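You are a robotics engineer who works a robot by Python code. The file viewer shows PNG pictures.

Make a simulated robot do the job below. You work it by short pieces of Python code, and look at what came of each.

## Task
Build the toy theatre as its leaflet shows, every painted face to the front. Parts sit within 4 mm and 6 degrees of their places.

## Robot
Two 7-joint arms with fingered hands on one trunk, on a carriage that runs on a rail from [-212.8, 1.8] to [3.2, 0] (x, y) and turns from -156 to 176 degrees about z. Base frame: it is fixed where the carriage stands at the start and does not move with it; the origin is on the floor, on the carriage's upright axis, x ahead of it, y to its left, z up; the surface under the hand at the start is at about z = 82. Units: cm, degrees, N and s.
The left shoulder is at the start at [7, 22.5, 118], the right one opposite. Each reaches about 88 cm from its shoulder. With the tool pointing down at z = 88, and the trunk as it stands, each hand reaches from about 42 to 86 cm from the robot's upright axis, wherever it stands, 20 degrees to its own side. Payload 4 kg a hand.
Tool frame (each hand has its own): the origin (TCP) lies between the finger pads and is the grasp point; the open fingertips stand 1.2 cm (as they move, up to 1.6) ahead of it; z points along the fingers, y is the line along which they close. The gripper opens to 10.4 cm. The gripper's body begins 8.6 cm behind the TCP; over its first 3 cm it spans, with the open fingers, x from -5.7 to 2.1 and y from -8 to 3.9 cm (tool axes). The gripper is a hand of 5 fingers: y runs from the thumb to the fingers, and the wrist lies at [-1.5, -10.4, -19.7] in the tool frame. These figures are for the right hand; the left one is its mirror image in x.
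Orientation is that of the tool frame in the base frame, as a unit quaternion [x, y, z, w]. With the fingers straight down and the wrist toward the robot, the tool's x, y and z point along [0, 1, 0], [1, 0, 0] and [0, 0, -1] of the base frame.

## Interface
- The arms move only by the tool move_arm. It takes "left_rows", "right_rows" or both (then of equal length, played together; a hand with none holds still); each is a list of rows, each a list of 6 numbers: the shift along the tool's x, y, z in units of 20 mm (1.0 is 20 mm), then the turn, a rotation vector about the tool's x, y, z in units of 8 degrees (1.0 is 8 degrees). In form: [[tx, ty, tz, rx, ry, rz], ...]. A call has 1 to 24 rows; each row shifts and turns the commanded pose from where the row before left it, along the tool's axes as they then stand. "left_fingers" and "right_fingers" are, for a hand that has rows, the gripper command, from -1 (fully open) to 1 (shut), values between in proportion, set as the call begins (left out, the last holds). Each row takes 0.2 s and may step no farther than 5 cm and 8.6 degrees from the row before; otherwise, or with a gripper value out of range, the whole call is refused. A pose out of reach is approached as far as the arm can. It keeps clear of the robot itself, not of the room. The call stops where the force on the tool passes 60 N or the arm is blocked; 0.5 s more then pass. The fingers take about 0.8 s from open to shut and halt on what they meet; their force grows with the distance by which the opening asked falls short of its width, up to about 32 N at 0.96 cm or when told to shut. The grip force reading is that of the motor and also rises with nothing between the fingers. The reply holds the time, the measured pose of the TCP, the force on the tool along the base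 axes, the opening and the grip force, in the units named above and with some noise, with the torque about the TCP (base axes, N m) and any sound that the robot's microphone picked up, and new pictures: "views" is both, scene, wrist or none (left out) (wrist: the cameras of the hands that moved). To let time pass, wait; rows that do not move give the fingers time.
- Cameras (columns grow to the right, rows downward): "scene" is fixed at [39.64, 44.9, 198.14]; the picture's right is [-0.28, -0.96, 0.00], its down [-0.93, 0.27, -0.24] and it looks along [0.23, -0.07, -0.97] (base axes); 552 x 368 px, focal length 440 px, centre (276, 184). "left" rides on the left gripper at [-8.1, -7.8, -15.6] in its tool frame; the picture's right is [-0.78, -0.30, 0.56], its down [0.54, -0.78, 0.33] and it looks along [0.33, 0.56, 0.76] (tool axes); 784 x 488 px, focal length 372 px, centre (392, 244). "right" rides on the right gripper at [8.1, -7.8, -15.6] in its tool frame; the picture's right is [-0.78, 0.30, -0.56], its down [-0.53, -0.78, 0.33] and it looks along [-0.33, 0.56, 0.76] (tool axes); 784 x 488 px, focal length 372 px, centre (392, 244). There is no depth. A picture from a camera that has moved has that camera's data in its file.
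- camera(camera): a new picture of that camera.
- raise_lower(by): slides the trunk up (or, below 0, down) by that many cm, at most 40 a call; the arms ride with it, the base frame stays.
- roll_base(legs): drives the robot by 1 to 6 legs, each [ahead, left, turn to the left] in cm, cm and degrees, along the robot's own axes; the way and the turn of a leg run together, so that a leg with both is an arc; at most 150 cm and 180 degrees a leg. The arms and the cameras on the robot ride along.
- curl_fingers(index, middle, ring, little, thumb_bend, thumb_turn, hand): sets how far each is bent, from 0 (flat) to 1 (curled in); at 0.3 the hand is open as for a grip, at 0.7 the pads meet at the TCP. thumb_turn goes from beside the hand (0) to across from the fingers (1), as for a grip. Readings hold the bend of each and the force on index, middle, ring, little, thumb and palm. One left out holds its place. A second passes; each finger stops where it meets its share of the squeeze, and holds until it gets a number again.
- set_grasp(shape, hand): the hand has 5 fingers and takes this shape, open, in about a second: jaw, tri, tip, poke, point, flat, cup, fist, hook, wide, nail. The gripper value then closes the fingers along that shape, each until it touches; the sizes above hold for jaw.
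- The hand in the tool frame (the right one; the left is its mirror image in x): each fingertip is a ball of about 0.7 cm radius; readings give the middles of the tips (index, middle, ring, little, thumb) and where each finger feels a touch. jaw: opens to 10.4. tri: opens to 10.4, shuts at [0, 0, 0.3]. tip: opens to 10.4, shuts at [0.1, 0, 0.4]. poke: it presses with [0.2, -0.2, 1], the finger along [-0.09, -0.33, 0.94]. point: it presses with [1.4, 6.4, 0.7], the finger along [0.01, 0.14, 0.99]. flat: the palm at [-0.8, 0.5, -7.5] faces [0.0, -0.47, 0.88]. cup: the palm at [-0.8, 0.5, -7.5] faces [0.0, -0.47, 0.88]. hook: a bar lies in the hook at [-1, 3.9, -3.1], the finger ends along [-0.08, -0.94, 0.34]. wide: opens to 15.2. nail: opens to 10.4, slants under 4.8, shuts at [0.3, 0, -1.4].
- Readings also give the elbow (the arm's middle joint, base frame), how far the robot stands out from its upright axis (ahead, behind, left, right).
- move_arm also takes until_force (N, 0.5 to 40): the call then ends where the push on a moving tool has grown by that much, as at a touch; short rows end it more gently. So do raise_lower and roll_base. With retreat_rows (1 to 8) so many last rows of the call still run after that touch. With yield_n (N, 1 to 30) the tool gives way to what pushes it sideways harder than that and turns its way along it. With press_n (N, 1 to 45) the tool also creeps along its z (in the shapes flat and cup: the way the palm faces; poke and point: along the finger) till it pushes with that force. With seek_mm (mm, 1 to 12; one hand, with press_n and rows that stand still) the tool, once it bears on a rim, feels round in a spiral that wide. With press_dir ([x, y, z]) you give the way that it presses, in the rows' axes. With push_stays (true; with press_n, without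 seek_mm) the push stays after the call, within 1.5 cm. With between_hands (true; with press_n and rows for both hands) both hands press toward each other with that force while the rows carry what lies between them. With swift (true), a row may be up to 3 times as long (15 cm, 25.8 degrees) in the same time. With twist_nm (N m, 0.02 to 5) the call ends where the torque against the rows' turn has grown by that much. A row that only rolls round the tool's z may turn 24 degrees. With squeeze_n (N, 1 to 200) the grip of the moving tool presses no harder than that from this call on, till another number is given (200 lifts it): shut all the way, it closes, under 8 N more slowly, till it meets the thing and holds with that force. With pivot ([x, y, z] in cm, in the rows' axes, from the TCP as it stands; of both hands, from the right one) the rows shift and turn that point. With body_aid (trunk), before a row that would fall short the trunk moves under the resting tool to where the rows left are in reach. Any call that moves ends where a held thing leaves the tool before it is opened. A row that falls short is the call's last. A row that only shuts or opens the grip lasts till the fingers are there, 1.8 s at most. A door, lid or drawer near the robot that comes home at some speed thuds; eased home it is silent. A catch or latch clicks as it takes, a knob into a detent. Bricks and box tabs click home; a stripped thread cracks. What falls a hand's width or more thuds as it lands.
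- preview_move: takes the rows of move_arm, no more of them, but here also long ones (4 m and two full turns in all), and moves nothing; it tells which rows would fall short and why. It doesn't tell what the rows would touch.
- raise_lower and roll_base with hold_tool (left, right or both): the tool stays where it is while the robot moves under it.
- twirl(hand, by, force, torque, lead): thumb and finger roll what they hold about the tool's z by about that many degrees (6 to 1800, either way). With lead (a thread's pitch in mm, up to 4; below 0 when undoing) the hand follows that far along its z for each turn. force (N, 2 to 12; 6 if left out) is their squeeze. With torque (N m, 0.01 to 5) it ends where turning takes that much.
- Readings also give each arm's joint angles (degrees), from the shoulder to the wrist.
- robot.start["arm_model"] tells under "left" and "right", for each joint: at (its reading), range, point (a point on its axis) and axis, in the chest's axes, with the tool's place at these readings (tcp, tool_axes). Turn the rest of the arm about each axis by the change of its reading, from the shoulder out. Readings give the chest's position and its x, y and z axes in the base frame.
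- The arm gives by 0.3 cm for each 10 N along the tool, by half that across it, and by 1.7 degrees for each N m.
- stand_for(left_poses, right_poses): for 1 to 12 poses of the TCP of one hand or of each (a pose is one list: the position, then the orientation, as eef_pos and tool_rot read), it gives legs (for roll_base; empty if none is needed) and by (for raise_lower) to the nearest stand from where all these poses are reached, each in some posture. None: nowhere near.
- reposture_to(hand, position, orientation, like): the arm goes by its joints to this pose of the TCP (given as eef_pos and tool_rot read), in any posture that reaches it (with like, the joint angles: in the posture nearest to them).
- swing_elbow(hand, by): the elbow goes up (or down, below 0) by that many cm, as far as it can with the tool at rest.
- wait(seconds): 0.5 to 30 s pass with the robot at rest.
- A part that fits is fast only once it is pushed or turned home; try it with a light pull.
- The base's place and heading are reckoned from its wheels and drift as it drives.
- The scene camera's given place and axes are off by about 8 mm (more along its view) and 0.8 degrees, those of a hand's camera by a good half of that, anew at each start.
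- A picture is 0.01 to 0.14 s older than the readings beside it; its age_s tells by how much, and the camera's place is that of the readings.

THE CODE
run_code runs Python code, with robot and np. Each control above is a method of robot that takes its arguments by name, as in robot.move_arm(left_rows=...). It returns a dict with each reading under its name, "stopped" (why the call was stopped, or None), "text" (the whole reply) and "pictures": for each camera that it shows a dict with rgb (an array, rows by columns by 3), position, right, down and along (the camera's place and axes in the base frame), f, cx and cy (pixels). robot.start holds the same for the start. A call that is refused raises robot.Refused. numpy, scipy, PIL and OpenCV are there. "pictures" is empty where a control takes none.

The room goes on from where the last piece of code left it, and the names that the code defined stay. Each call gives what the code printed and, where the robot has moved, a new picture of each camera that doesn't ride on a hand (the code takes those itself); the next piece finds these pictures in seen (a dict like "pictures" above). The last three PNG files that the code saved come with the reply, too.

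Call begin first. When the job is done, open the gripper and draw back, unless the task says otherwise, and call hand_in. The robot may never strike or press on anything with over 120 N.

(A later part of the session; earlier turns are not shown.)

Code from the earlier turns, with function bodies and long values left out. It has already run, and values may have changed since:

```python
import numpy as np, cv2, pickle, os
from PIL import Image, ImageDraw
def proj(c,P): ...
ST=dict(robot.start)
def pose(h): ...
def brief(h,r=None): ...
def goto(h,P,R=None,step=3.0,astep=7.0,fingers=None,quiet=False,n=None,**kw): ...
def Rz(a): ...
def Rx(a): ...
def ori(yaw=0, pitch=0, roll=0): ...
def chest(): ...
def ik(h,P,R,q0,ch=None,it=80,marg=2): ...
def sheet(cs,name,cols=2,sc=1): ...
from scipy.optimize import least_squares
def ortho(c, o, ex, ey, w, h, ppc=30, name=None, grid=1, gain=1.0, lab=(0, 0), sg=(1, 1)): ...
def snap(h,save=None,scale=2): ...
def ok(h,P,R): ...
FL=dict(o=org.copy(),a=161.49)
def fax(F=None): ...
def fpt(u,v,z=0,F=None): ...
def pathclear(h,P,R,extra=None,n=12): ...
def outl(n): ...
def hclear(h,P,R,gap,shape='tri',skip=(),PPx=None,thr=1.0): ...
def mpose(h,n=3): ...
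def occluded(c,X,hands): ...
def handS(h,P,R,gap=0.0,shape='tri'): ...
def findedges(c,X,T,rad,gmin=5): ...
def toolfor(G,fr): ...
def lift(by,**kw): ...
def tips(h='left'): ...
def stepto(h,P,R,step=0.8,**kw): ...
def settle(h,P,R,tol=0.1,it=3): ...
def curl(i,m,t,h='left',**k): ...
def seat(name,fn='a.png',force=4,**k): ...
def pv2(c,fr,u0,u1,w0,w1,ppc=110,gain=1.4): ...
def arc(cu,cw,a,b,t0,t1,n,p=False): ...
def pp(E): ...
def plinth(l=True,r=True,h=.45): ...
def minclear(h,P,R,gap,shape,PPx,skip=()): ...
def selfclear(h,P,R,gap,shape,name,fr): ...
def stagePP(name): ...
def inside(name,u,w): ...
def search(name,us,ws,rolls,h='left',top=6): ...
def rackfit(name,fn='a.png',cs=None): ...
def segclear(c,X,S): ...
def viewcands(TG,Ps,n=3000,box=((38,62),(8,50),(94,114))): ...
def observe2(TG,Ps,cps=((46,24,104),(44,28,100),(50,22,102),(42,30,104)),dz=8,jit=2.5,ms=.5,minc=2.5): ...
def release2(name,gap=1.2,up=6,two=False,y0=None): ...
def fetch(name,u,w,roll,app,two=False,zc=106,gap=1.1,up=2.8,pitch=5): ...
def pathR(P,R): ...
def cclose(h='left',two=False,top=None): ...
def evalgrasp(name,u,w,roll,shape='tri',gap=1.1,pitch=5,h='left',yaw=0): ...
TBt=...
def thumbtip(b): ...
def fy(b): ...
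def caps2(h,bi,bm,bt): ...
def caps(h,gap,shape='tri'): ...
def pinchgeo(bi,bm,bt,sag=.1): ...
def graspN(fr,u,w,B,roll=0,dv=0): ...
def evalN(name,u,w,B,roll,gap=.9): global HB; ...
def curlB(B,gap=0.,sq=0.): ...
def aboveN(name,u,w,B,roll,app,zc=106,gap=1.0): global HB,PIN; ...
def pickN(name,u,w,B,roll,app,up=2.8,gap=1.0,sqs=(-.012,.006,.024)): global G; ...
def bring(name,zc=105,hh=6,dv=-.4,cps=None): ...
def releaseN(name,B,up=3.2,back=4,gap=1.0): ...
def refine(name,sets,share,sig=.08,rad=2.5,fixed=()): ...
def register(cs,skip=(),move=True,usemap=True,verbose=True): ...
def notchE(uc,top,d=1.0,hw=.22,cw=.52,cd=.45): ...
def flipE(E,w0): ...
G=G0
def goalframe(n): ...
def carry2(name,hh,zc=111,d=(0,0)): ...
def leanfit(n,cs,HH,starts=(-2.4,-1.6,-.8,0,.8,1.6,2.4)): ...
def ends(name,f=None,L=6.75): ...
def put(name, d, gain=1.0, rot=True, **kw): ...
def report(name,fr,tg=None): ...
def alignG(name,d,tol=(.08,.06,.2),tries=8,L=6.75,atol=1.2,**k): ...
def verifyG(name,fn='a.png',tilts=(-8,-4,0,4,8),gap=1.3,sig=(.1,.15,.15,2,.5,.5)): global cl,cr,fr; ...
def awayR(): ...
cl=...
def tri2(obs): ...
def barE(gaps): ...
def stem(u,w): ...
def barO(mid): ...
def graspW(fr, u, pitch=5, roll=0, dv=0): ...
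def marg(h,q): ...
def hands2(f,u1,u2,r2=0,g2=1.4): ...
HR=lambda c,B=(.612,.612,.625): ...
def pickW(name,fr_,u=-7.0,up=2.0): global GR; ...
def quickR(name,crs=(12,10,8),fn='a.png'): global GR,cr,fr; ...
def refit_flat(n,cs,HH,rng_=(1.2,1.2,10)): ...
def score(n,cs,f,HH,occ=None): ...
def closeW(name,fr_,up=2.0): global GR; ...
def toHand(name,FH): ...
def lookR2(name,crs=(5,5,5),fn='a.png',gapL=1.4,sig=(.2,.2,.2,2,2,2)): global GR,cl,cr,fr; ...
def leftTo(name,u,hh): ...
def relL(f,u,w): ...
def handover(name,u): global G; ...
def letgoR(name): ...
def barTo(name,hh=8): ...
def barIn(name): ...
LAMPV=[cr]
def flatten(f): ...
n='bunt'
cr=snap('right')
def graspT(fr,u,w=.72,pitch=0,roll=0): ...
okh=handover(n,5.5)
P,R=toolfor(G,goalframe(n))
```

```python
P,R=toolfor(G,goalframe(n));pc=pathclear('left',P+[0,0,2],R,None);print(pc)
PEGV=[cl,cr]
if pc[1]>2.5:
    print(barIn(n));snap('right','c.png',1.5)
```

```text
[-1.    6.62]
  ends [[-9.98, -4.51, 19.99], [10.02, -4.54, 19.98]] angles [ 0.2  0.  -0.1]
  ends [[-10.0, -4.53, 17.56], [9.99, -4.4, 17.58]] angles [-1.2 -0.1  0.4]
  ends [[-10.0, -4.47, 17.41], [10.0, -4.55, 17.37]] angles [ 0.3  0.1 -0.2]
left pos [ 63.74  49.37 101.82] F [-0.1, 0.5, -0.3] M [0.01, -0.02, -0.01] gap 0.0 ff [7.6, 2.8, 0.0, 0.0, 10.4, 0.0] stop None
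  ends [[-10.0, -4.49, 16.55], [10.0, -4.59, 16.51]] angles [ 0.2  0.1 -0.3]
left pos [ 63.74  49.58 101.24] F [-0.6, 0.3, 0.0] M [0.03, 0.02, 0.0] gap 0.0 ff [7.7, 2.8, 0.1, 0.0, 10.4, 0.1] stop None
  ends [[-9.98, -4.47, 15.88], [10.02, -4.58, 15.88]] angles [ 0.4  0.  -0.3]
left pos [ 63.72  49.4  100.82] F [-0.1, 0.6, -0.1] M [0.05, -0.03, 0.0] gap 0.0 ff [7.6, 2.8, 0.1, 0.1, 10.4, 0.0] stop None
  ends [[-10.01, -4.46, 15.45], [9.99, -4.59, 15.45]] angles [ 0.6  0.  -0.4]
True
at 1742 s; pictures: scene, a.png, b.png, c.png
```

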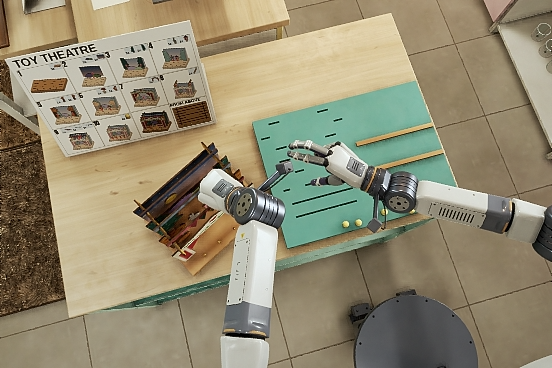

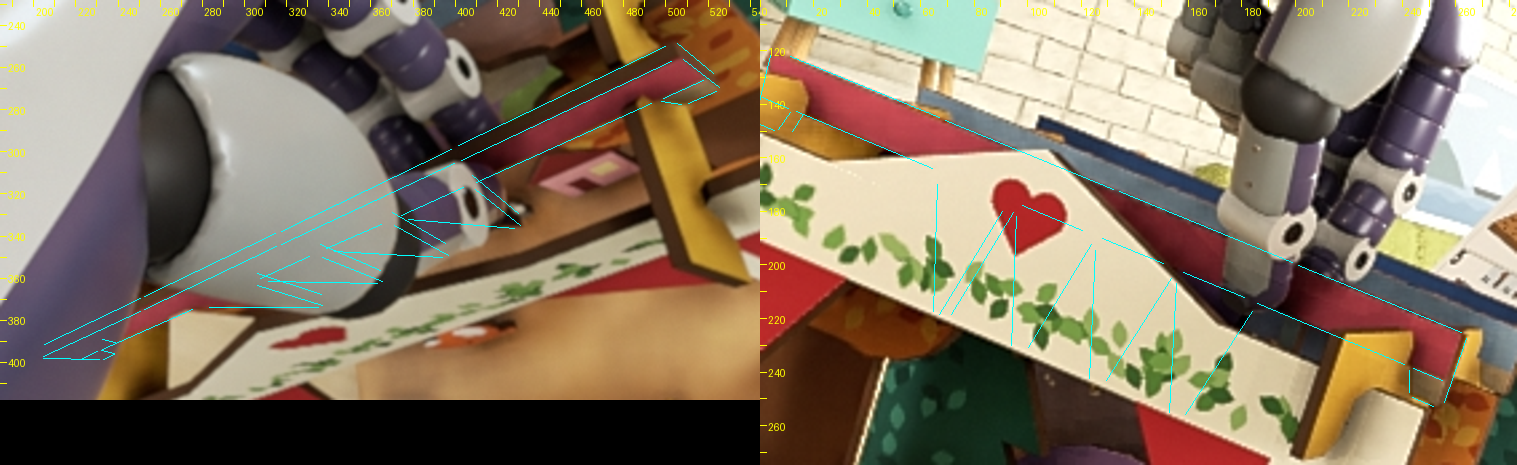

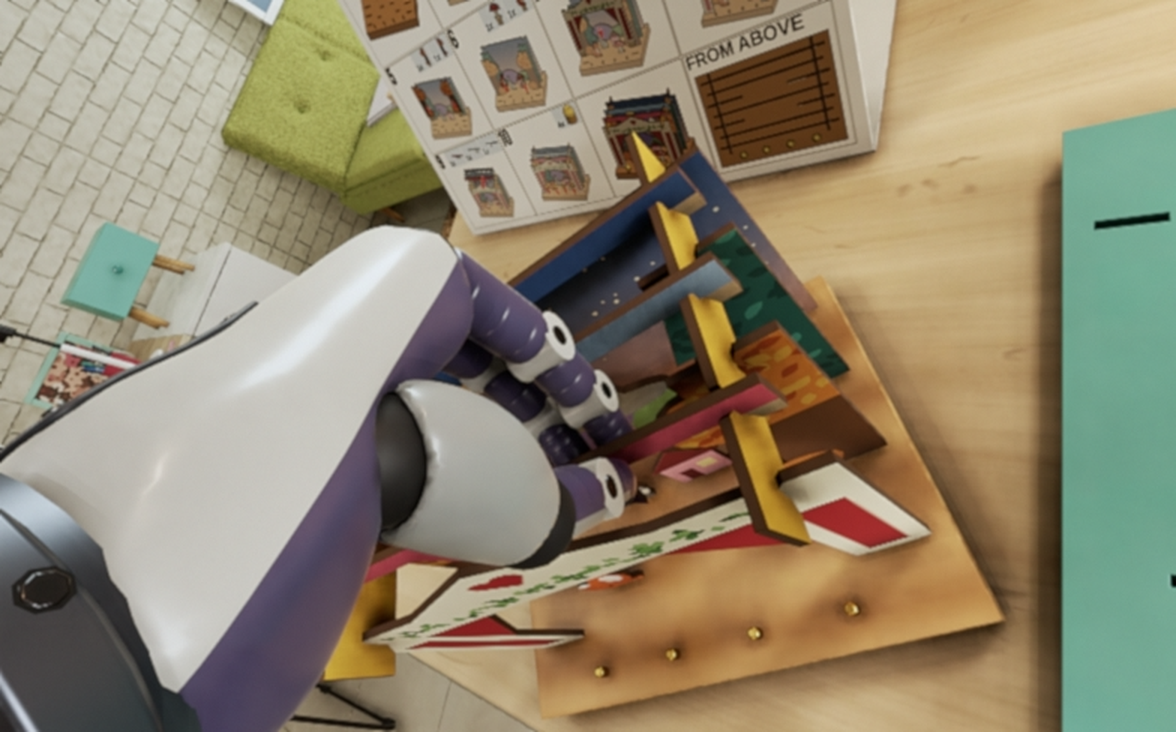

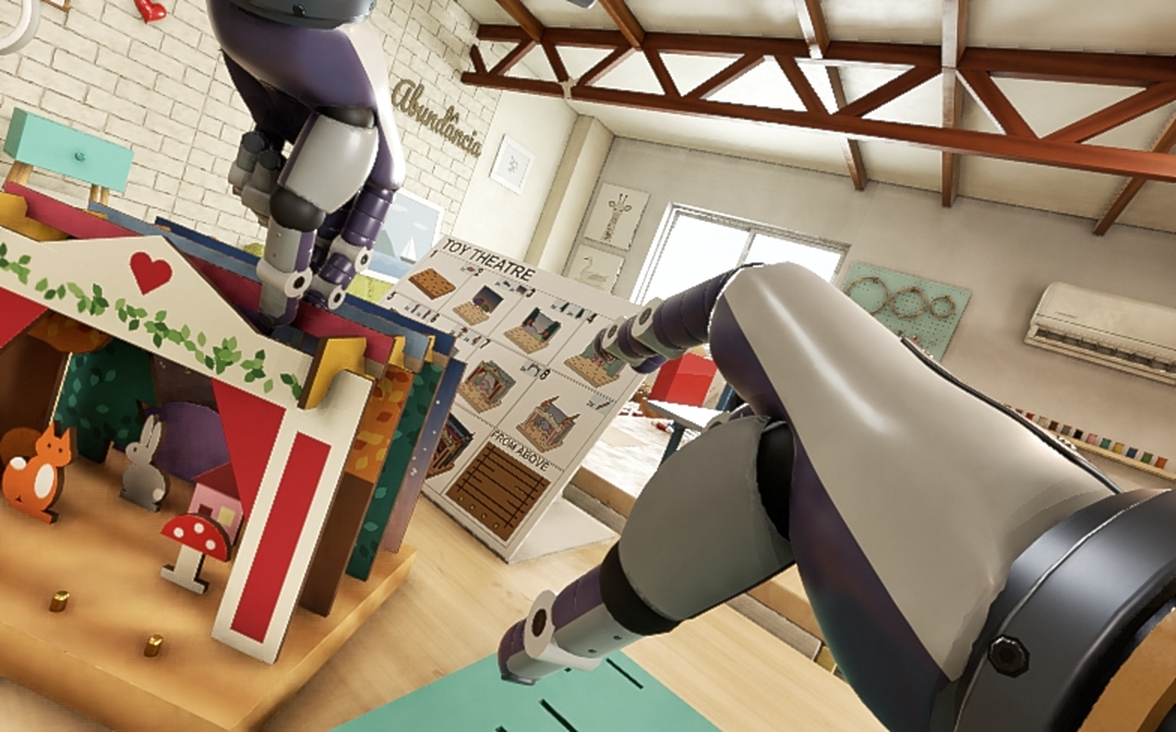

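```python
PEGV+= [cl,cr]
r=lift(-.08,until_force=2);brief('left')
release2(n,gap=1.0,up=3.5)
verifyG(n)
snap('left','b.png',1.5);PEGV+=[cl,cr]
```

```text
left pos [ 63.72  49.4  100.8 ] F [0.4, 0.8, 0.0] M [-0.07, 0.02, 0.01] gap 0.0 ff [7.6, 2.8, 0.0, 0.0, 10.4, 0.1] stop None
y0 -0.09750000000000003 0.6690384615384615 0.6540384615384615
left pos [ 63.7   49.45 100.64] F [-0.1, -0.5, 0.5] M [0.01, 0.0, 0.0] gap 1.3 ff [0.0, 0.0, 0.0, 0.1, 0.0, 0.0] stop None
1744.6 [[-0.66, 1.28, 0.4], [1.06, 1.3, 0.43]] [-0.04, -1.36, 0.32] [None, [1.15, 0.19, 0.33], None, None, None] [0.0, 0.0, 0.0, 0.1, 0.0, 0.0] [0.66, 0.66, 1.0, 1.0, 0.65, 1.0]
left pos [ 63.63  49.39 104.13] F [-0.3, -0.6, 0.4] M [-0.02, 0.01, 0.02] gap 1.3 ff [0.0, 0.0, 0.1, 0.0, 0.0, 0.1] stop None
  ends [[-9.91, -4.53, 15.41], [10.09, -4.62, 15.44]] angles [-0.4 -0.1 -0.2]
at 1747 s; pictures: scene, a.png, b.png
```

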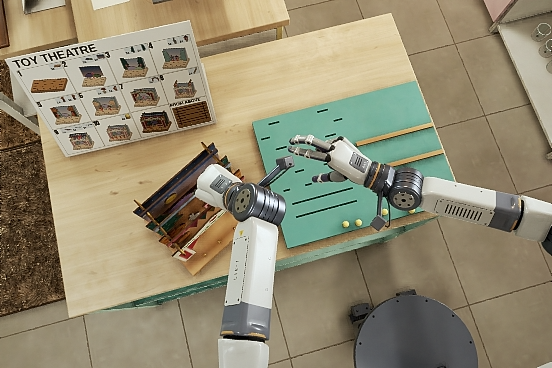

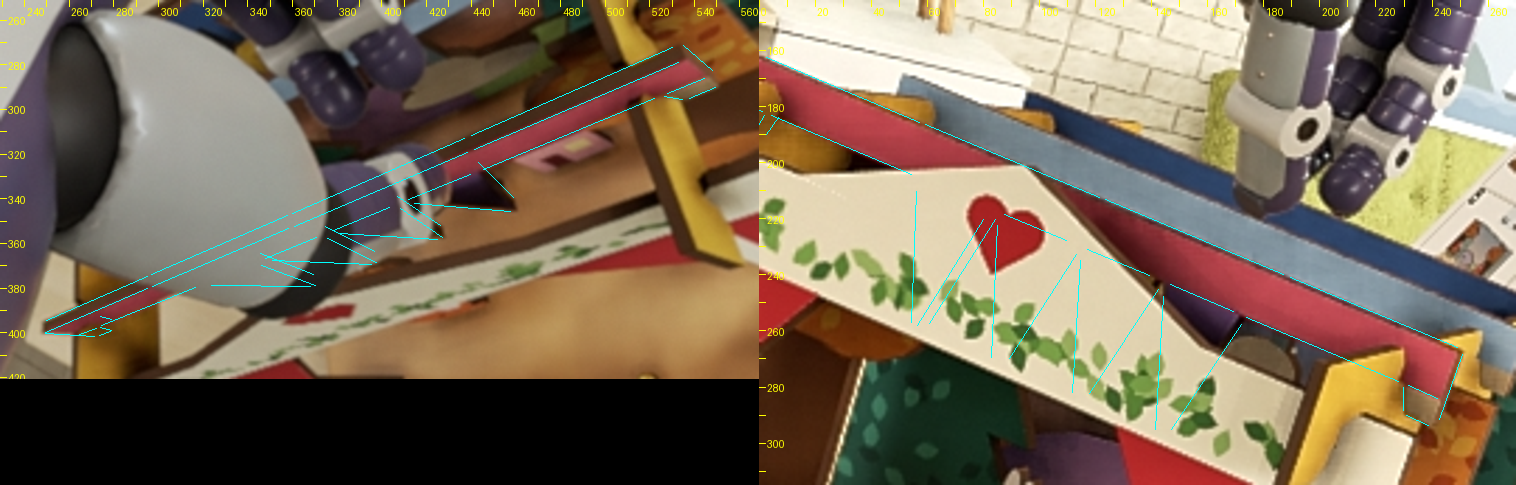

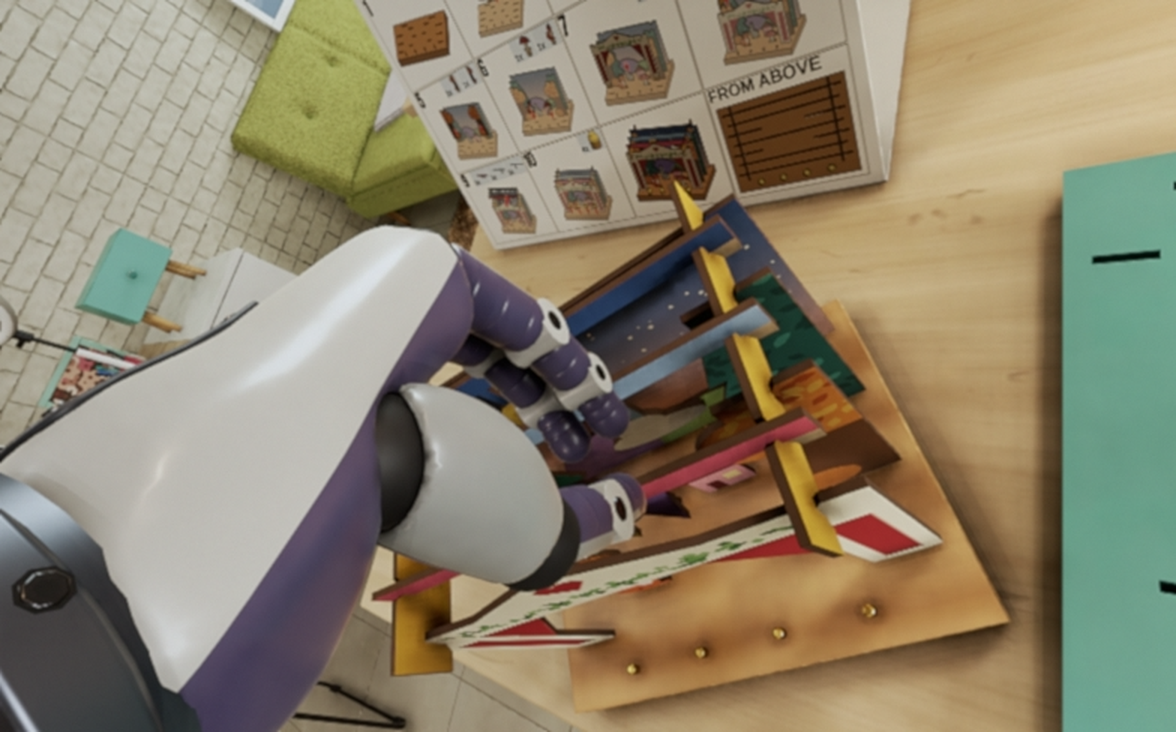

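```python
P,R=pose('left');goto('left',P+[0,0,8],R,quiet=True)
print(FL)
```

```text
{'o': array([65.14, 56.48, 84.39]), 'a': np.float64(27.8053536434256)}
at 1748 s; pictures: scene
```

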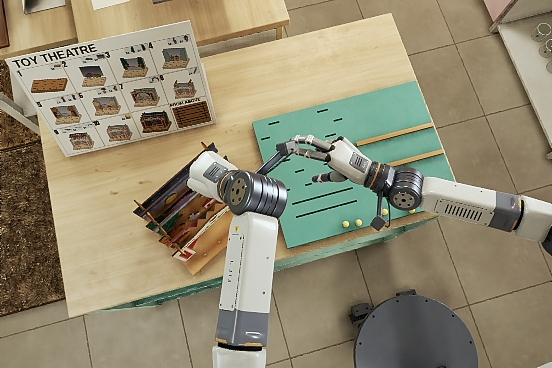

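```python
def upv(c,X,w=3,h0=-.6,h1=2.4,ppc=110,gain=1.0,grid=.5):
    # picture in the vertical plane through X that faces the camera
    d=X-c['position'];d[2]=0;d/=np.linalg.norm(d);ex=np.cross(d,[0,0,1])
    return ortho(c,X-ex*w/2+[0,0,h1],ex,[0,0,-1],w,h1-h0,ppc,grid=grid,lab=(-w/2,h1),sg=(1,-1),gain=gain)
def facev(c,X,w=3,ppc=110,gain=1.0,grid=.5,lines=None,up=(0,0,1)):
    d=X-c['position'];d/=np.linalg.norm(d);ex=np.cross(d,up);ex/=np.linalg.norm(ex);ey=np.cross(d,ex)
    o=X-ex*w/2-ey*w/2;im=ortho(c,o,ex,ey,w,w,ppc,grid=grid,lab=(-w/2,w/2),sg=(1,-1),gain=gain)
    if lines is not None:
        I=Image.fromarray(im);dr=ImageDraw.Draw(I);L=np.linalg.norm(X-c['position'])
        for l in lines:
            Q=np.array(l)-c['position'];Q=c['position']+Q*(L/(Q@d))[:,None]-o
            dr.line([(a*ppc,b*ppc) for a,b in zip(Q@ex,Q@ey)],fill='cyan')
        im=np.array(I)
    return im
ims=[upv(PEGV[3],fpt(u,-9.1)) for u in(2.5,7.5)]+[upv(PEGV[1],fpt(u,-9.1)) for u in(2.5,7.5)]
U,V=fax()
ims+=[ortho(PEGV[2],fpt(u-1.5,-9.1+1.5,0),U,-V,3,3,110,grid=.5,lab=(u-1.5,-7.6),sg=(1,-1)) for u in(-7.5,-2.5,2.5,7.5)]
sheet(ims,'a.png',cols=4)
LP=[np.array([x,y,84.2]) for x,y in((51.3,22.1),(50.8,18.8),(51.7,11.4),(50.3,4.3))]
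sheet([upv(c,X,h0=-.8,h1=3.2,w=4,ppc=85) for c in LAMPV for X in LP],'b.png',cols=4)
print([c['position'] for c in LAMPV+PEGV])
```

```text
[array([ 51.49,  -4.19, 104.86]), array([ 51.17, -12.  , 104.68]), array([ 61.78,  38.42, 123.35]), array([ 47.94,  21.68, 108.22]), array([ 61.62,  37.92, 115.09]), array([ 47.95,  21.63, 106.31]), array([ 61.61,  37.91, 118.46]), array([ 47.9 ,  21.54, 109.68])]
at 1748 s; pictures: a.png, b.png
```

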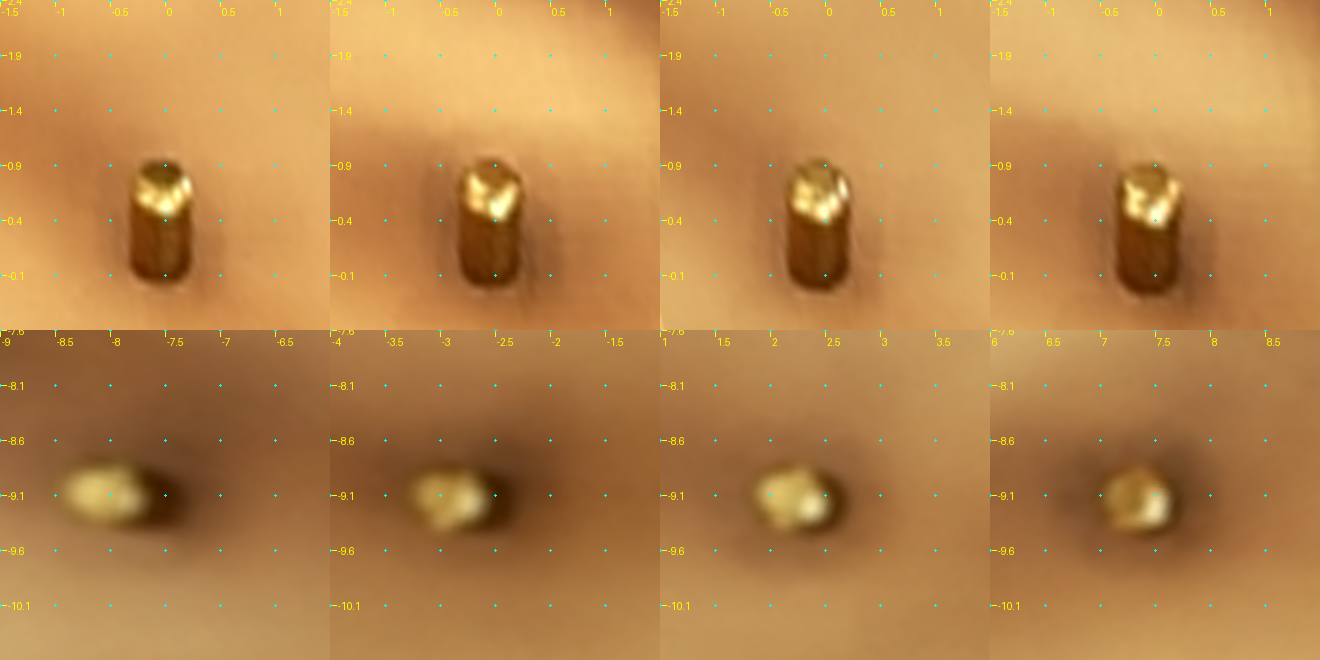

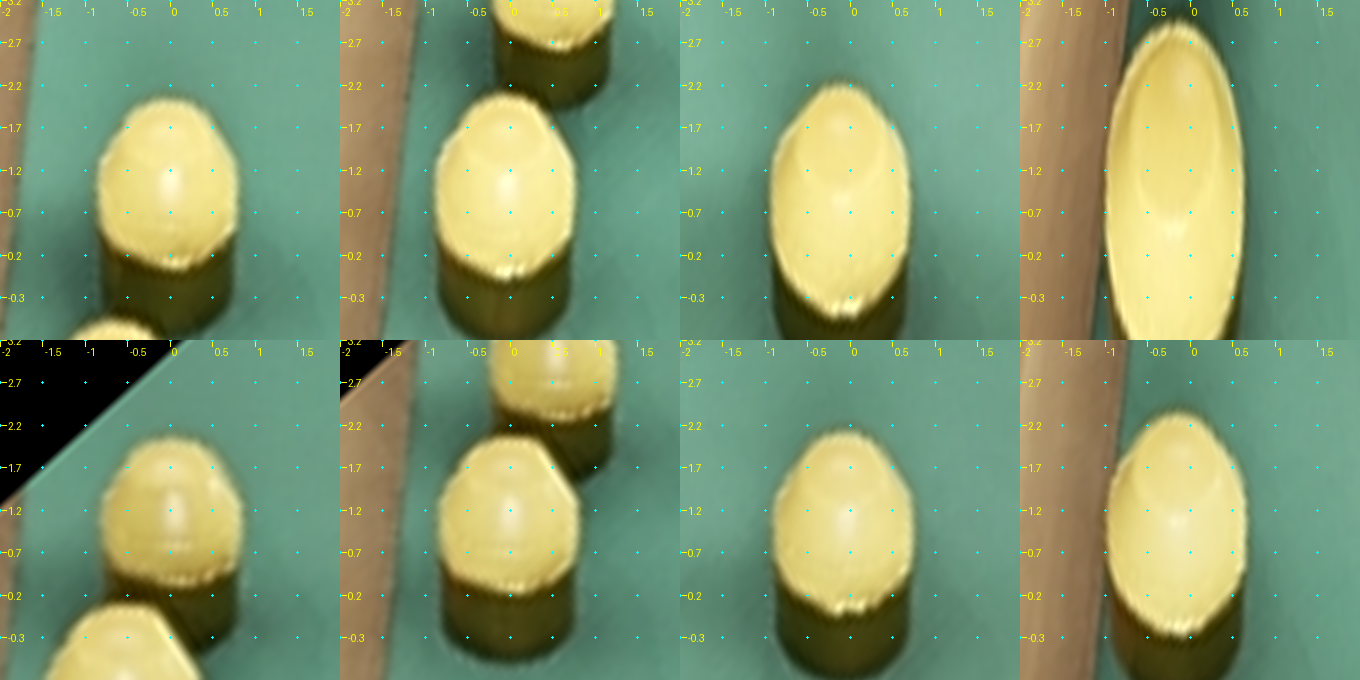

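```python
print(TBt)
LS=np.array([.8,.9,.45,1.7])
def lamp_unit(c,o,ax,S,step=.14):
    # edge points as (rim a, angle a, rim b, angle b, t)
    ax=ax/np.linalg.norm(ax);d=c['position']-o;e1=d-ax*(d@ax);e1/=np.linalg.norm(e1);e2=np.cross(ax,e1)
    th=np.arange(48)*np.pi/24;D=np.cos(th)[:,None]*e1+np.sin(th)[:,None]*e2
    K=np.repeat([0,1,2],48);DD=np.tile(D,(3,1));X=lamp_xyz(o,ax,S,K,DD)
    hl=cv2.convexHull(proj(c,X).astype(np.float32),returnPoints=False).ravel();out=[]
    for a,b in zip(hl,np.roll(hl,-1)):
        L=np.linalg.norm(X[b]-X[a]);m=max(1,int(round(L/step)))
        for t in (np.arange(m)+.5)/m: out.append((a,b,t))
    for i in range(48):
        if D[i]@e1>.3 and D[(i+1)%48]@e1>.3 and abs(d@ax)/np.linalg.norm(d)<.97: out.append((48+i,48+(i+1)%48,.5))
    a,b,t=[np.array(x) for x in zip(*out)];return K[a],DD[a],K[b],DD[b],t
def lamp_xyz(o,ax,S,K,D):
    r=np.array([S[0],S[0],S[2]])[K];h=np.array([0,S[1],S[3]])[K];D=D-np.outer(D@ax,ax);D=D/np.linalg.norm(D,axis=1)[:,None]
    return o+D*r[:,None]+np.outer(h,ax)
def lamp_pts(o,ax,S,un):
    Ka,Da,Kb,Db,t=un;A=lamp_xyz(o,ax,S,Ka,Da);B=lamp_xyz(o,ax,S,Kb,Db);T=B-A;return A+T*t[:,None],T/np.linalg.norm(T,axis=1)[:,None]
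def lamp_lines(o,ax,S=None):
    S=LS if S is None else S;e1=np.cross(ax,[1,0,0.3]);e1/=np.linalg.norm(e1);e2=np.cross(ax,e1);th=np.linspace(0,2*np.pi,33);D=np.cos(th)[:,None]*e1+np.sin(th)[:,None]*e2
    return [lamp_xyz(o,ax,S,np.full(33,k),D) for k in range(3)]
Z3=np.array([0,0,1.])
def fit_rack(LP,cs,S,shape=True,HH=lambda c:[],rads=(4,3,2,2)):
    x=np.r_[np.array(LP)[:,:2].ravel(),S];N=len(LP)
    for rad in rads:
        D=[]
        for i in range(N):
            for c in cs:
                o=np.r_[x[2*i:2*i+2],84.2];un=lamp_unit(c,o,Z3,x[-4:]);X,T=lamp_pts(o,Z3,x[-4:],un);q,nr,g=findedges(c,X,T,rad)
                if len(HH(c)):g&=~occluded(c,X,HH(c))
                D.append((i,c,un,q,nr,g))
        def res(y):
            r=np.concatenate([((proj(c,lamp_pts(np.r_[y[2*i:2*i+2],84.2],Z3,y[-4:],un)[0])-q)*nr).sum(1)[g] for i,c,un,q,nr,g in D])/.35
            r=np.sign(r)*2*np.sqrt(np.log1p((r/2)**2));return np.r_[r,(y[-4:]-S)/(.3 if shape else 1e-3),(y[:-4]-x[:-4])/2]
        x=least_squares(res,x).x
    return [np.r_[x[2*i:2*i+2],84.2] for i in range(N)],x[-4:]
LP,LS=fit_rack(LP,LAMPV,LS);print(np.array(LP),LS)
sheet([facev(c,X+[0,0,.85],lines=lamp_lines(X,Z3)) for c in LAMPV for X in LP],'b.png',cols=4)
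```

```text
[[ 0.6   0.1  -2.4   0.3 ]
 [ 0.65  0.08 -1.5   0.3 ]
 [ 0.68  0.03 -1.1   0.32]
 [ 0.7   0.03 -0.8   0.28]
 [ 0.72 -0.05 -0.41  0.17]
 [ 0.74 -0.1  -0.03  0.03]
 [ 0.76 -0.14  0.34 -0.08]
 [ 0.78 -0.23  0.78 -0.3 ]
 [ 0.8  -0.34  1.1  -0.5 ]
 [ 0.83 -0.43  1.54 -0.9 ]]
[[51.29 21.96 84.2 ]
 [50.76 18.67 84.2 ]
 [51.6  11.25 84.2 ]
 [50.14  4.26 84.2 ]] [0.79 0.83 0.66 1.63]
at 1748 s; pictures: b.png
```

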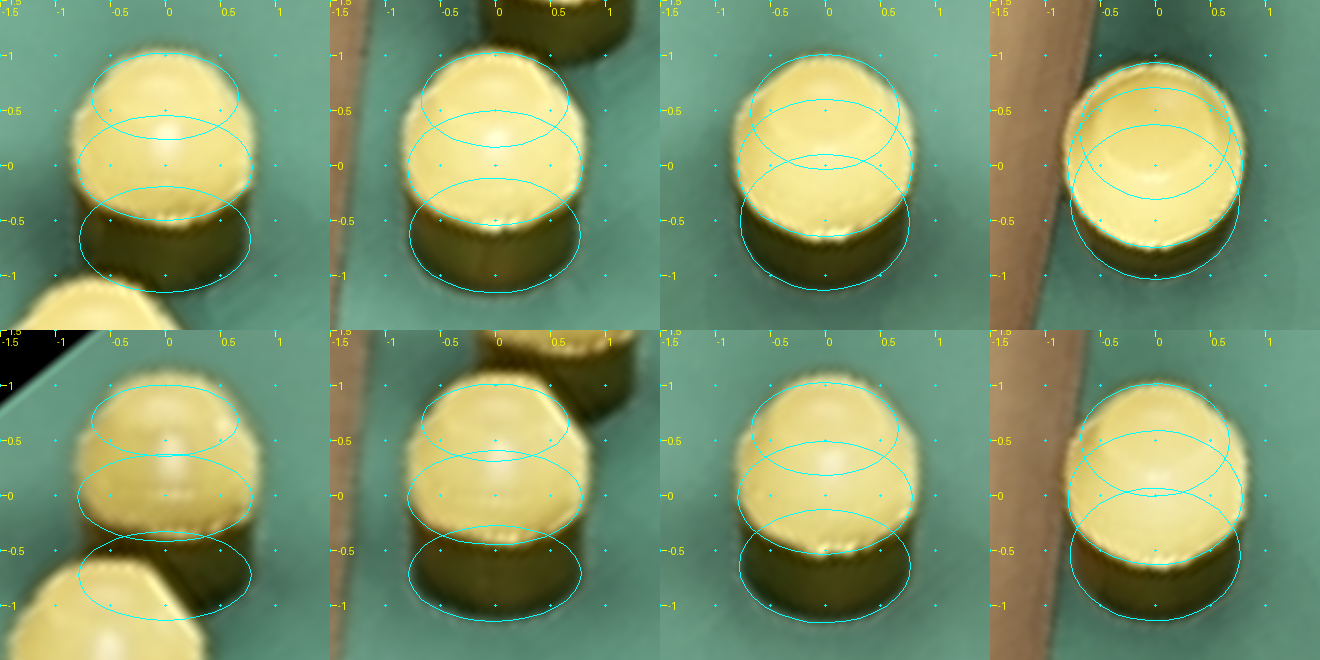

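```python
LS=np.array([.8,.8,1.25,.48,1.8])
def lamp_xyz(o,ax,S,K,D):
    r=np.array([S[0],S[0],S[0],S[3]])[K];h=np.array([0,S[1],S[2],S[4]])[K];D=D-np.outer(D@ax,ax);D=D/np.linalg.norm(D,axis=1)[:,None]
    return o+D*r[:,None]+np.outer(h,ax)
def lamp_unit(c,o,ax,S,step=.14):
    ax=ax/np.linalg.norm(ax);d=c['position']-o;e1=d-ax*(d@ax);e1/=np.linalg.norm(e1);e2=np.cross(ax,e1)
    th=np.arange(36)*np.pi/18;D=np.cos(th)[:,None]*e1+np.sin(th)[:,None]*e2
    K=np.repeat([0,2,3,1],36);DD=np.tile(D,(4,1));X=lamp_xyz(o,ax,S,K,DD)
    hl=cv2.convexHull(proj(c,X[:108]).astype(np.float32),returnPoints=False).ravel();out=[]
    for a,b in zip(hl,np.roll(hl,-1)):
        L=np.linalg.norm(X[b]-X[a]);m=max(1,int(round(L/step)))
        for t in (np.arange(m)+.5)/m: out.append((a,b,t))
    for i in range(36):
        if D[i]@e1>.3 and D[(i+1)%36]@e1>.3 and abs(d@ax)/np.linalg.norm(d)<.95: out.append((108+i,108+(i+1)%36,.5))
    a,b,t=[np.array(x) for x in zip(*out)];return K[a],DD[a],K[b],DD[b],t
def lamp_lines(o,ax,S=None):
    S=LS if S is None else S;e1=np.cross(ax,[1,0,0.3]);e1/=np.linalg.norm(e1);e2=np.cross(ax,e1);th=np.linspace(0,2*np.pi,33);D=np.cos(th)[:,None]*e1+np.sin(th)[:,None]*e2
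    return [lamp_xyz(o,ax,S,np.full(33,k),D) for k in range(4)]
def fit_rack(LP,cs,S,shape=True,HH=lambda c:[],rads=(4,3,2,2),zf=84.2):
    x=np.r_[np.array(LP)[:,:2].ravel(),S];N=len(LP)
    for rad in rads:
        D=[]
        for i in range(N):
            for c in cs:
                o=np.r_[x[2*i:2*i+2],zf];un=lamp_unit(c,o,Z3,x[-5:]);X,T=lamp_pts(o,Z3,x[-5:],un);q,nr,g=findedges(c,X,T,rad)
                if len(HH(c)):g&=~occluded(c,X,HH(c))
                D.append((i,c,un,q,nr,g))
        def res(y):
            r=np.concatenate([((proj(c,lamp_pts(np.r_[y[2*i:2*i+2],zf],Z3,y[-5:],un)[0])-q)*nr).sum(1)[g] for i,c,un,q,nr,g in D])/.35
            r=np.sign(r)*2*np.sqrt(np.log1p((r/2)**2));return np.r_[r,(y[-5:]-S)/(.3 if shape else 1e-3),(y[:-5]-x[:-5])/2]
        x=least_squares(res,x).x
    return [np.r_[x[2*i:2*i+2],zf] for i in range(N)],x[-5:]
LP,LS=fit_rack(LP,LAMPV,LS);print(np.array(LP),LS)
sheet([facev(c,X+[0,0,.85],lines=lamp_lines(X,Z3)) for c in LAMPV for X in LP],'b.png',cols=4)
BL=(.655,1,.66)
def graspL(X,yaw,tilt,B=BL,h=1.1,hand='left'):
    # pinch line level, along the heading yaw; tilt>0: the fingers point to the tool's +x side (left of the heading)
    pin,nn,_=pinchgeo(*B);up=np.array([0,0,-1.]);up-=nn*(up@nn);up/=np.linalg.norm(up);A=np.stack([np.cross(nn,up),nn,up],1)
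    M=Rz(yaw)@Rx(tilt)@np.array([[0,1,0],[-1,0,0],[0,0,1.]]);R=M@A.T;return X+[0,0,h]-R@pin,R
print(pinchgeo(*BL));P,R=graspL(LP[0],-62,40);print(P,R)
HB=BL;ch=(np.array([3,0,134.7]),chest()[1]);q0=np.array([70,45,-65,80,50,-75,65.])
for yaw in(-62,-50,-40,-75):
  for tilt in(30,40,50):
    o=[]
    for u in(-7.5,-2.5,2.5,7.5):
        P,R=graspL(fpt(u,-9.1),yaw,tilt);q,e=ik('left',P,R,q0,ch);hc=hclear('left',P,R,.6,thr=9);S=handS('left',P,R,.6)
        o.append((round(e,1),round(marg('left',q)),min(v[0] for v in hc.values())))
    print(yaw,tilt,o,'low',round((S[:,2]-S[:,3]).min()-84.39,2),q.round())
```

```text
[[51.29 21.93 84.2 ]
 [50.76 18.65 84.2 ]
 [51.6  11.24 84.2 ]
 [50.14  4.25 84.2 ]] [0.79 0.83 1.36 0.46 1.86]
(array([-0.28, -0.  ,  0.29]), array([-0.24,  0.97,  0.06]), np.float64(2.8186348350457413))
[51.27 22.01 85.69] [[ 0.55  0.59  0.59]
 [ 0.57 -0.78  0.25]
 [ 0.61  0.2  -0.76]]
-62 30 [(0.0, 32, -0.58), (0.0, 34, 1.24), (0.0, 39, 1.24), (0.0, 45, -0.69)] low 0.23 [  55.   64. -102.   70.   36.   15.    8.]
-62 40 [(0.0, 56, 0.47), (0.0, 63, 2.7), (0.0, 68, 2.7), (0.0, 71, 0.47)] low 0.24 [ 16.  60. -46.  73. -13.  10.  28.]
-62 50 [(0.0, 56, 1.39), (0.0, 60, 3.64), (0.0, 62, 3.69), (0.0, 64, 1.44)] low 0.25 [ -1.  41.  -7.  73. -62.  19.  45.]
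-50 30 [(0.0, 63, -0.67), (0.0, 68, 1.3), (0.0, 70, 1.3), (0.0, 67, -0.45)] low 0.23 [ 31.  64. -67.  77.   6.  -2.  32.]
-50 40 [(0.0, 58, 0.48), (0.0, 62, 2.72), (0.0, 67, 2.72), (0.0, 65, 0.48)] low 0.24 [ 15.  59. -47.  79. -40.  -7.  61.]
-50 50 [(0.0, 31, 1.65), (0.0, 46, 3.97), (0.0, 64, 3.34), (0.0, 65, 1.09)] low 0.25 [ 20.  60. -60.  79. -70. -21.  90.]
-40 30 [(0.0, 69, -0.57), (0.0, 68, 1.36), (0.0, 65, 1.36), (0.0, 64, -0.42)] low 0.23 [ 30.  63. -66.  80.  -9. -15.  52.]
-40 40 [(0.0, 41, 0.51), (0.0, 66, 2.72), (0.0, 63, 2.72), (0.0, 62, 0.42)] low 0.24 [ 28.  62. -68.  82. -34. -24.  70.]
-40 50 [(0.0, 58, 1.62), (0.0, 66, 3.9), (0.0, 63, 3.06), (0.0, 62, 0.81)] low 0.25 [ 32.  60. -78.  82. -48. -36.  79.]
-75 30 [(0.0, 17, -0.37), (0.0, 12, 1.2), (0.0, 11, 1.2), (0.0, 12, -0.62)] low 0.23 [  73.   57. -135.   61.   44.   35.    7.]
-75 40 [(0.0, 41, 0.54), (0.0, 50, 2.64), (0.0, 57, 2.64), (0.0, 61, 0.52)] low 0.24 [ 40.  63. -82.  63.  15.  28.   8.]
-75 50 [(0.0, 40, 1.02), (0.0, 50, 3.27), (0.0, 57, 3.86), (0.0, 62, 1.69)] low 0.25 [  9.  52. -29.  64. -25.  30.  18.]
at 1748 s; pictures: b.png
```

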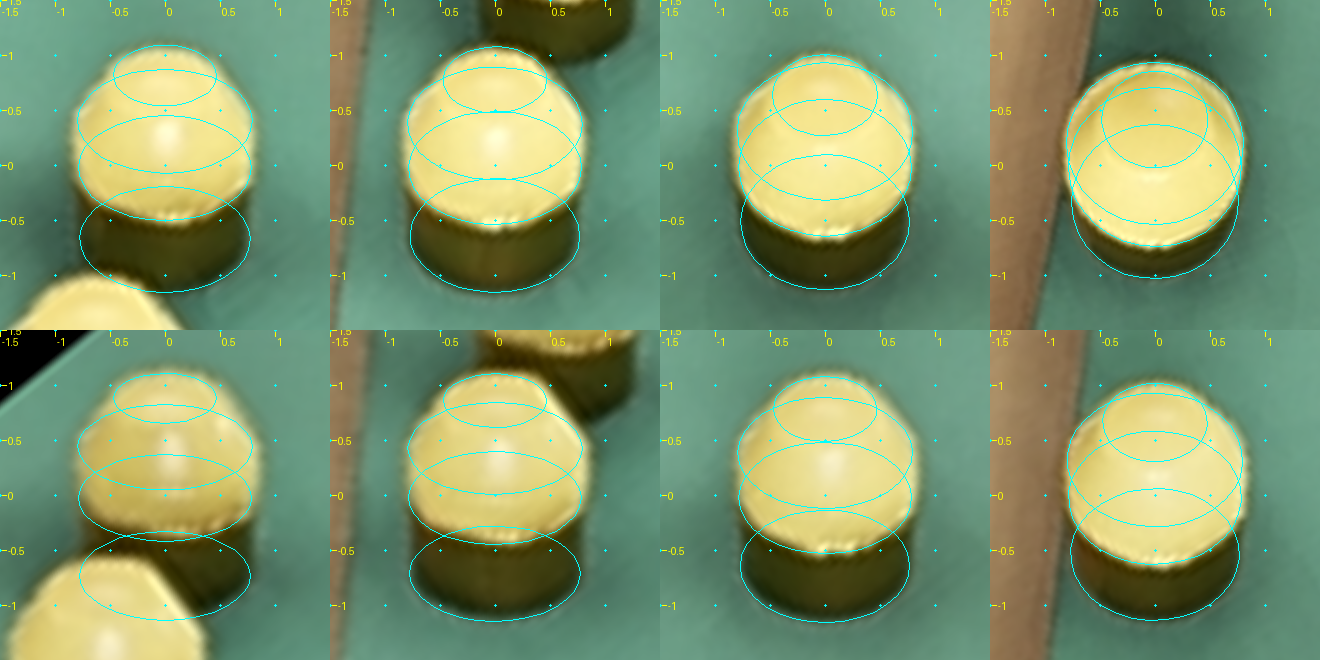

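```python
TILT=48
awayR()
lift(134.7-chest()[0][2])
goto('left',[52,40,114],ori(15,5))
BO=(.61,1,.625);curl(*BO);tips()
Pg,Rg=graspL(LP[1],-45,TILT);print(Pg)
W=[(np.array([52,32,108.]),graspL(LP[1],-20,25)[1]),(Pg+[0,0,14],Rg),(Pg+[0,0,5],Rg)]
for P,R in W:
    pc=pathclear('left',P,R,None);print('path',pc)
    if pc.min()<1.5 or not ok('left',P,R):break
    goto('left',P,R,step=2.5,astep=5);print(ST['left_joint angles'],ST['left_elbow'])
cl=snap('left','a.png',1.5);print(cl['position']);tips()
```

```text
left at [ 51.88  39.76 114.06] err [-0.12 -0.24  0.06] aerr 0.5 F [0.1, 0.4, -0.3] gap 1.31 stop None
1756.9 [[-0.58, 1.93, 0.38], [1.03, -2.0, -2.74]] [-0.18, -1.92, 0.3] [None, [1.15, 0.19, 0.33], None, None, None] [0.1, 0.0, 0.1, 0.0, 0.0, 0.0] [0.61, 0.86, 1.0, 1.0, 0.61, 1.0]
[50.68 18.68 85.69]
path [ 9.9  19.93]
left at [ 52.11  32.02 107.9 ] err [ 0.11  0.02 -0.1 ] aerr 0.4 F [-0.1, -0.3, 0.7] gap 2.26 stop None
[62.4, 73.1, -81.4, 133.1, 20.2, -74.8, 56.9] [20.93, 54.54, 129.42]
path [10.78 14.87]
left at [50.59 18.88 99.66] err [-0.09  0.2  -0.03] aerr 0.2 F [0.5, -0.2, -0.1] gap 2.26 stop None
[49.5, 50.1, -97.5, 128.1, -22.5, -82.4, 48.8] [27.66, 47.27, 119.73]
path [ 1.88 15.42]
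left at [50.48 18.83 90.6 ] err [-0.2   0.15 -0.09] aerr 0.1 F [0.5, -0.1, 0.2] gap 2.26 stop None
[43.8, 45.4, -101.9, 114.3, -31.1, -77.5, 58.0] [27.52, 45.41, 116.27]
[33.94 11.4  93.75]
1762.0 [[-0.58, 1.93, 0.38], [1.06, -0.75, -5.74]] [0.02, -1.91, 0.27] [None, [1.15, 0.19, 0.33], None, None, None] [0.1, 0.0, 0.0, 0.0, 0.0, 0.1] [0.61, 1.0, 1.0, 1.0, 0.61, 1.0]
at 1762 s; pictures: scene, a.png
```

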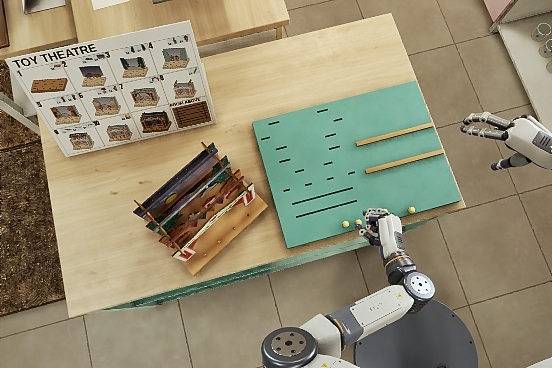

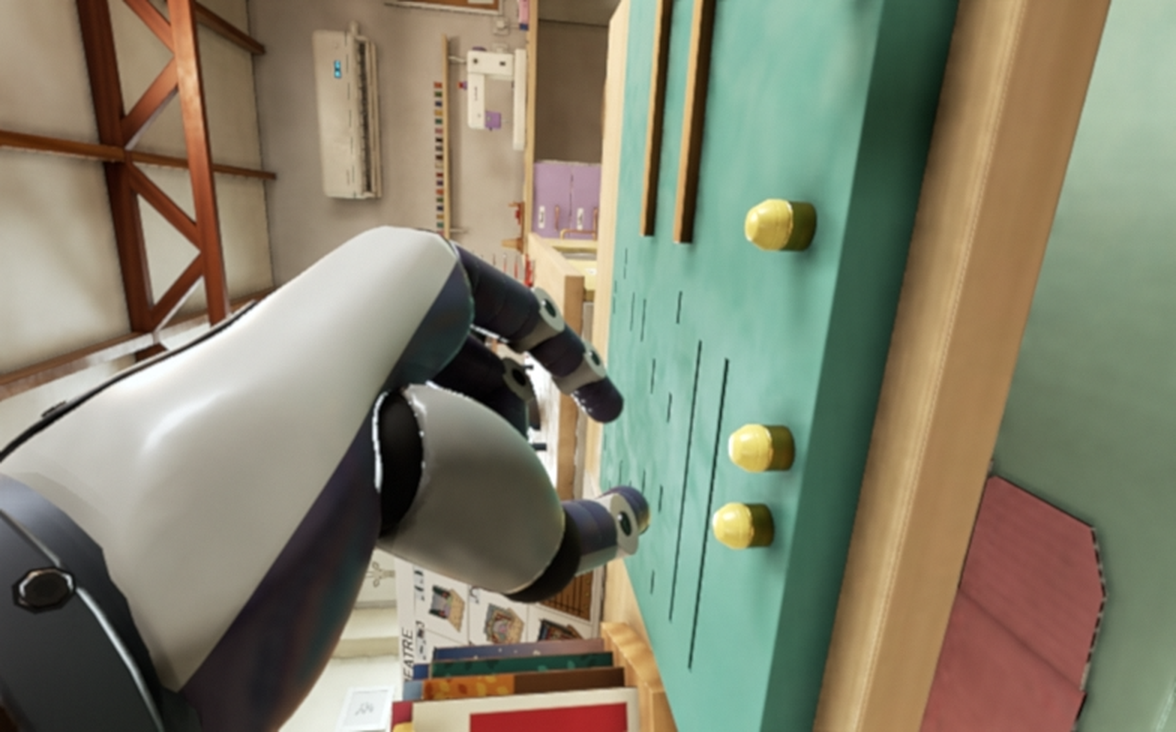

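```python
HL=lambda c,B=BO:(lambda C:np.c_[c['TP']+C[:,:3]@c['TR'].T,C[:,3]])(caps2('left',*B))
L1,S1=fit_rack(LP[:3],[cl],LS,shape=False);print(np.array(L1)-LP[:3])
L2,S2=fit_rack(LP[:3],[cl]+LAMPV,LS);print(np.array(L2)-LP[:3],S2)
sheet([facev(cl,X+[0,0,.9],lines=lamp_lines(X,Z3,S2)) for X in L2]+[facev(cl,X+[0,0,.9]) for X in L2],'b.png',cols=3)
Pg,Rg=graspL(L2[1],-45,TILT)
stepto('left',Pg+[0,0,2.2],Rg);settle('left',Pg+[0,0,2.2],Rg)
cl=snap('left');L3,_=fit_rack(L2,[cl],S2,shape=False,HH=lambda c:[HL(c)]);print(np.array(L3)-L2)
Image.fromarray(facev(cl,L2[1]+[0,0,2],w=9,ppc=100,grid=1,lines=lamp_lines(L2[1],Z3,S2))).save('a.png')
```

```text
[[0.08 0.12 0.  ]
 [0.06 0.08 0.  ]
 [0.04 0.05 0.  ]]
[[0.01 0.06 0.  ]
 [0.01 0.04 0.  ]
 [0.01 0.03 0.  ]] [0.79 0.83 1.34 0.44 1.87]
settled err [-0.03 -0.03  0.06]
[[0.19 0.06 0.  ]
 [0.16 0.04 0.  ]
 [0.13 0.02 0.  ]]
at 1767 s; pictures: scene, b.png, a.png
```

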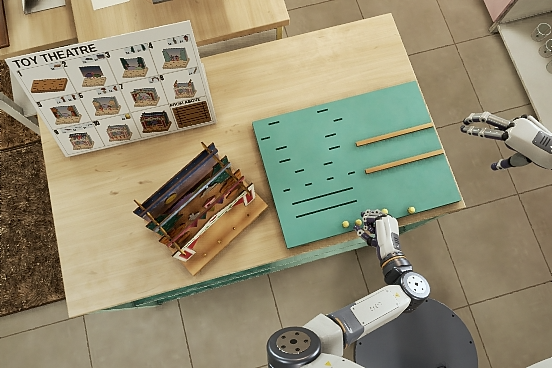

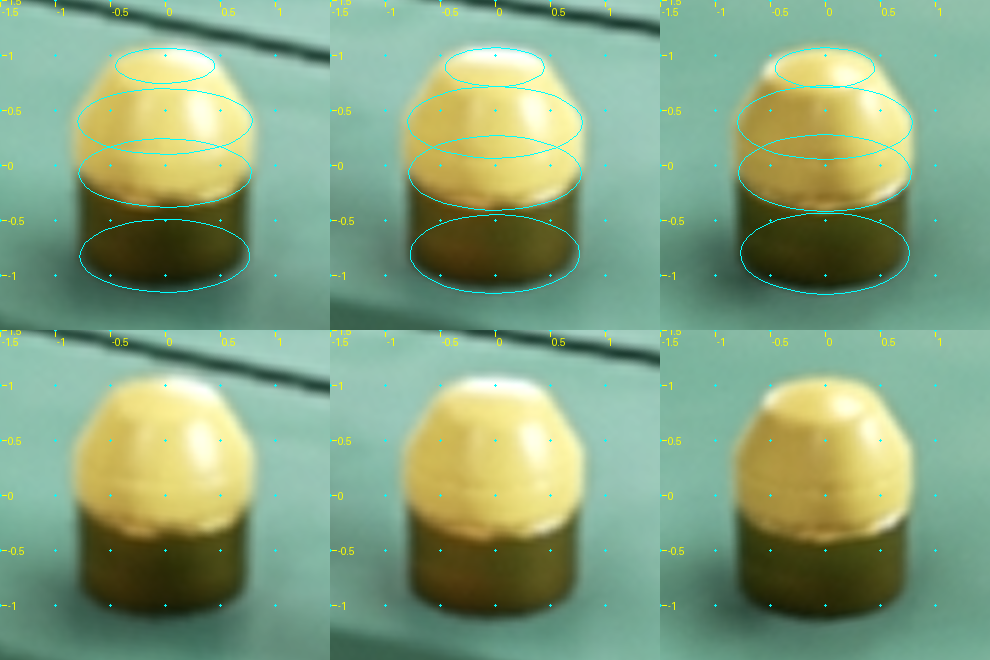

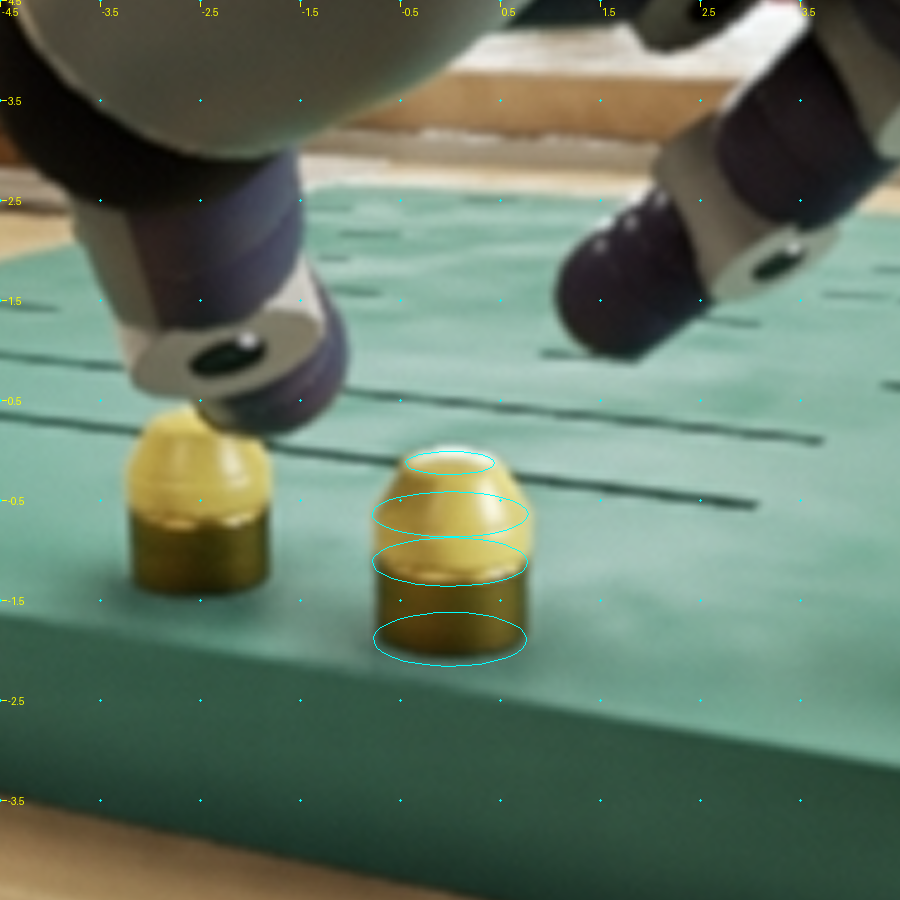

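```python
LP[:3]=L2;LS=S2
curl(.622,1,.635);tips()
z=mpose('left',2)[0][2];r=lift(Pg[2]-z,until_force=2);brief('left');print(mpose('left',2)[0]-Pg)
cl=snap('left');print(cl['TP']-Pg);T=np.array(ST['left_fingertips']);print('tips',cl['TP']+T[[0,4]]@cl['TR'].T-LP[1])
Image.fromarray(facev(cl,LP[1]+[0,0,1],w=7,ppc=120,grid=1,lines=lamp_lines(LP[1],Z3))).save('a.png')
```

```text
1767.9 [[-0.58, 1.79, 0.45], [1.06, -0.75, -5.74]] [0.02, -1.76, 0.24] [None, [1.15, 0.19, 0.33], None, None, None] [0.0, 0.0, 0.1, 0.0, 0.0, 0.0] [0.62, 1.0, 1.0, 1.0, 0.62, 1.0]
left pos [50.77 18.79 85.71] F [0.3, 0.9, 1.7] M [0.04, -0.03, -0.01] gap 1.98 ff [0.1, 0.1, 0.1, 0.0, 1.6, 0.0] stop the force on the tool changed by as much as was asked; the commanded pose is now the measured one
[ 0.06 -0.07 -0.01]
[ 0.09  0.01 -0.03]
tips [[ 1.47 -1.19  1.14]
 [-1.18  1.33  0.96]]
at 1773 s; pictures: scene, a.png
```

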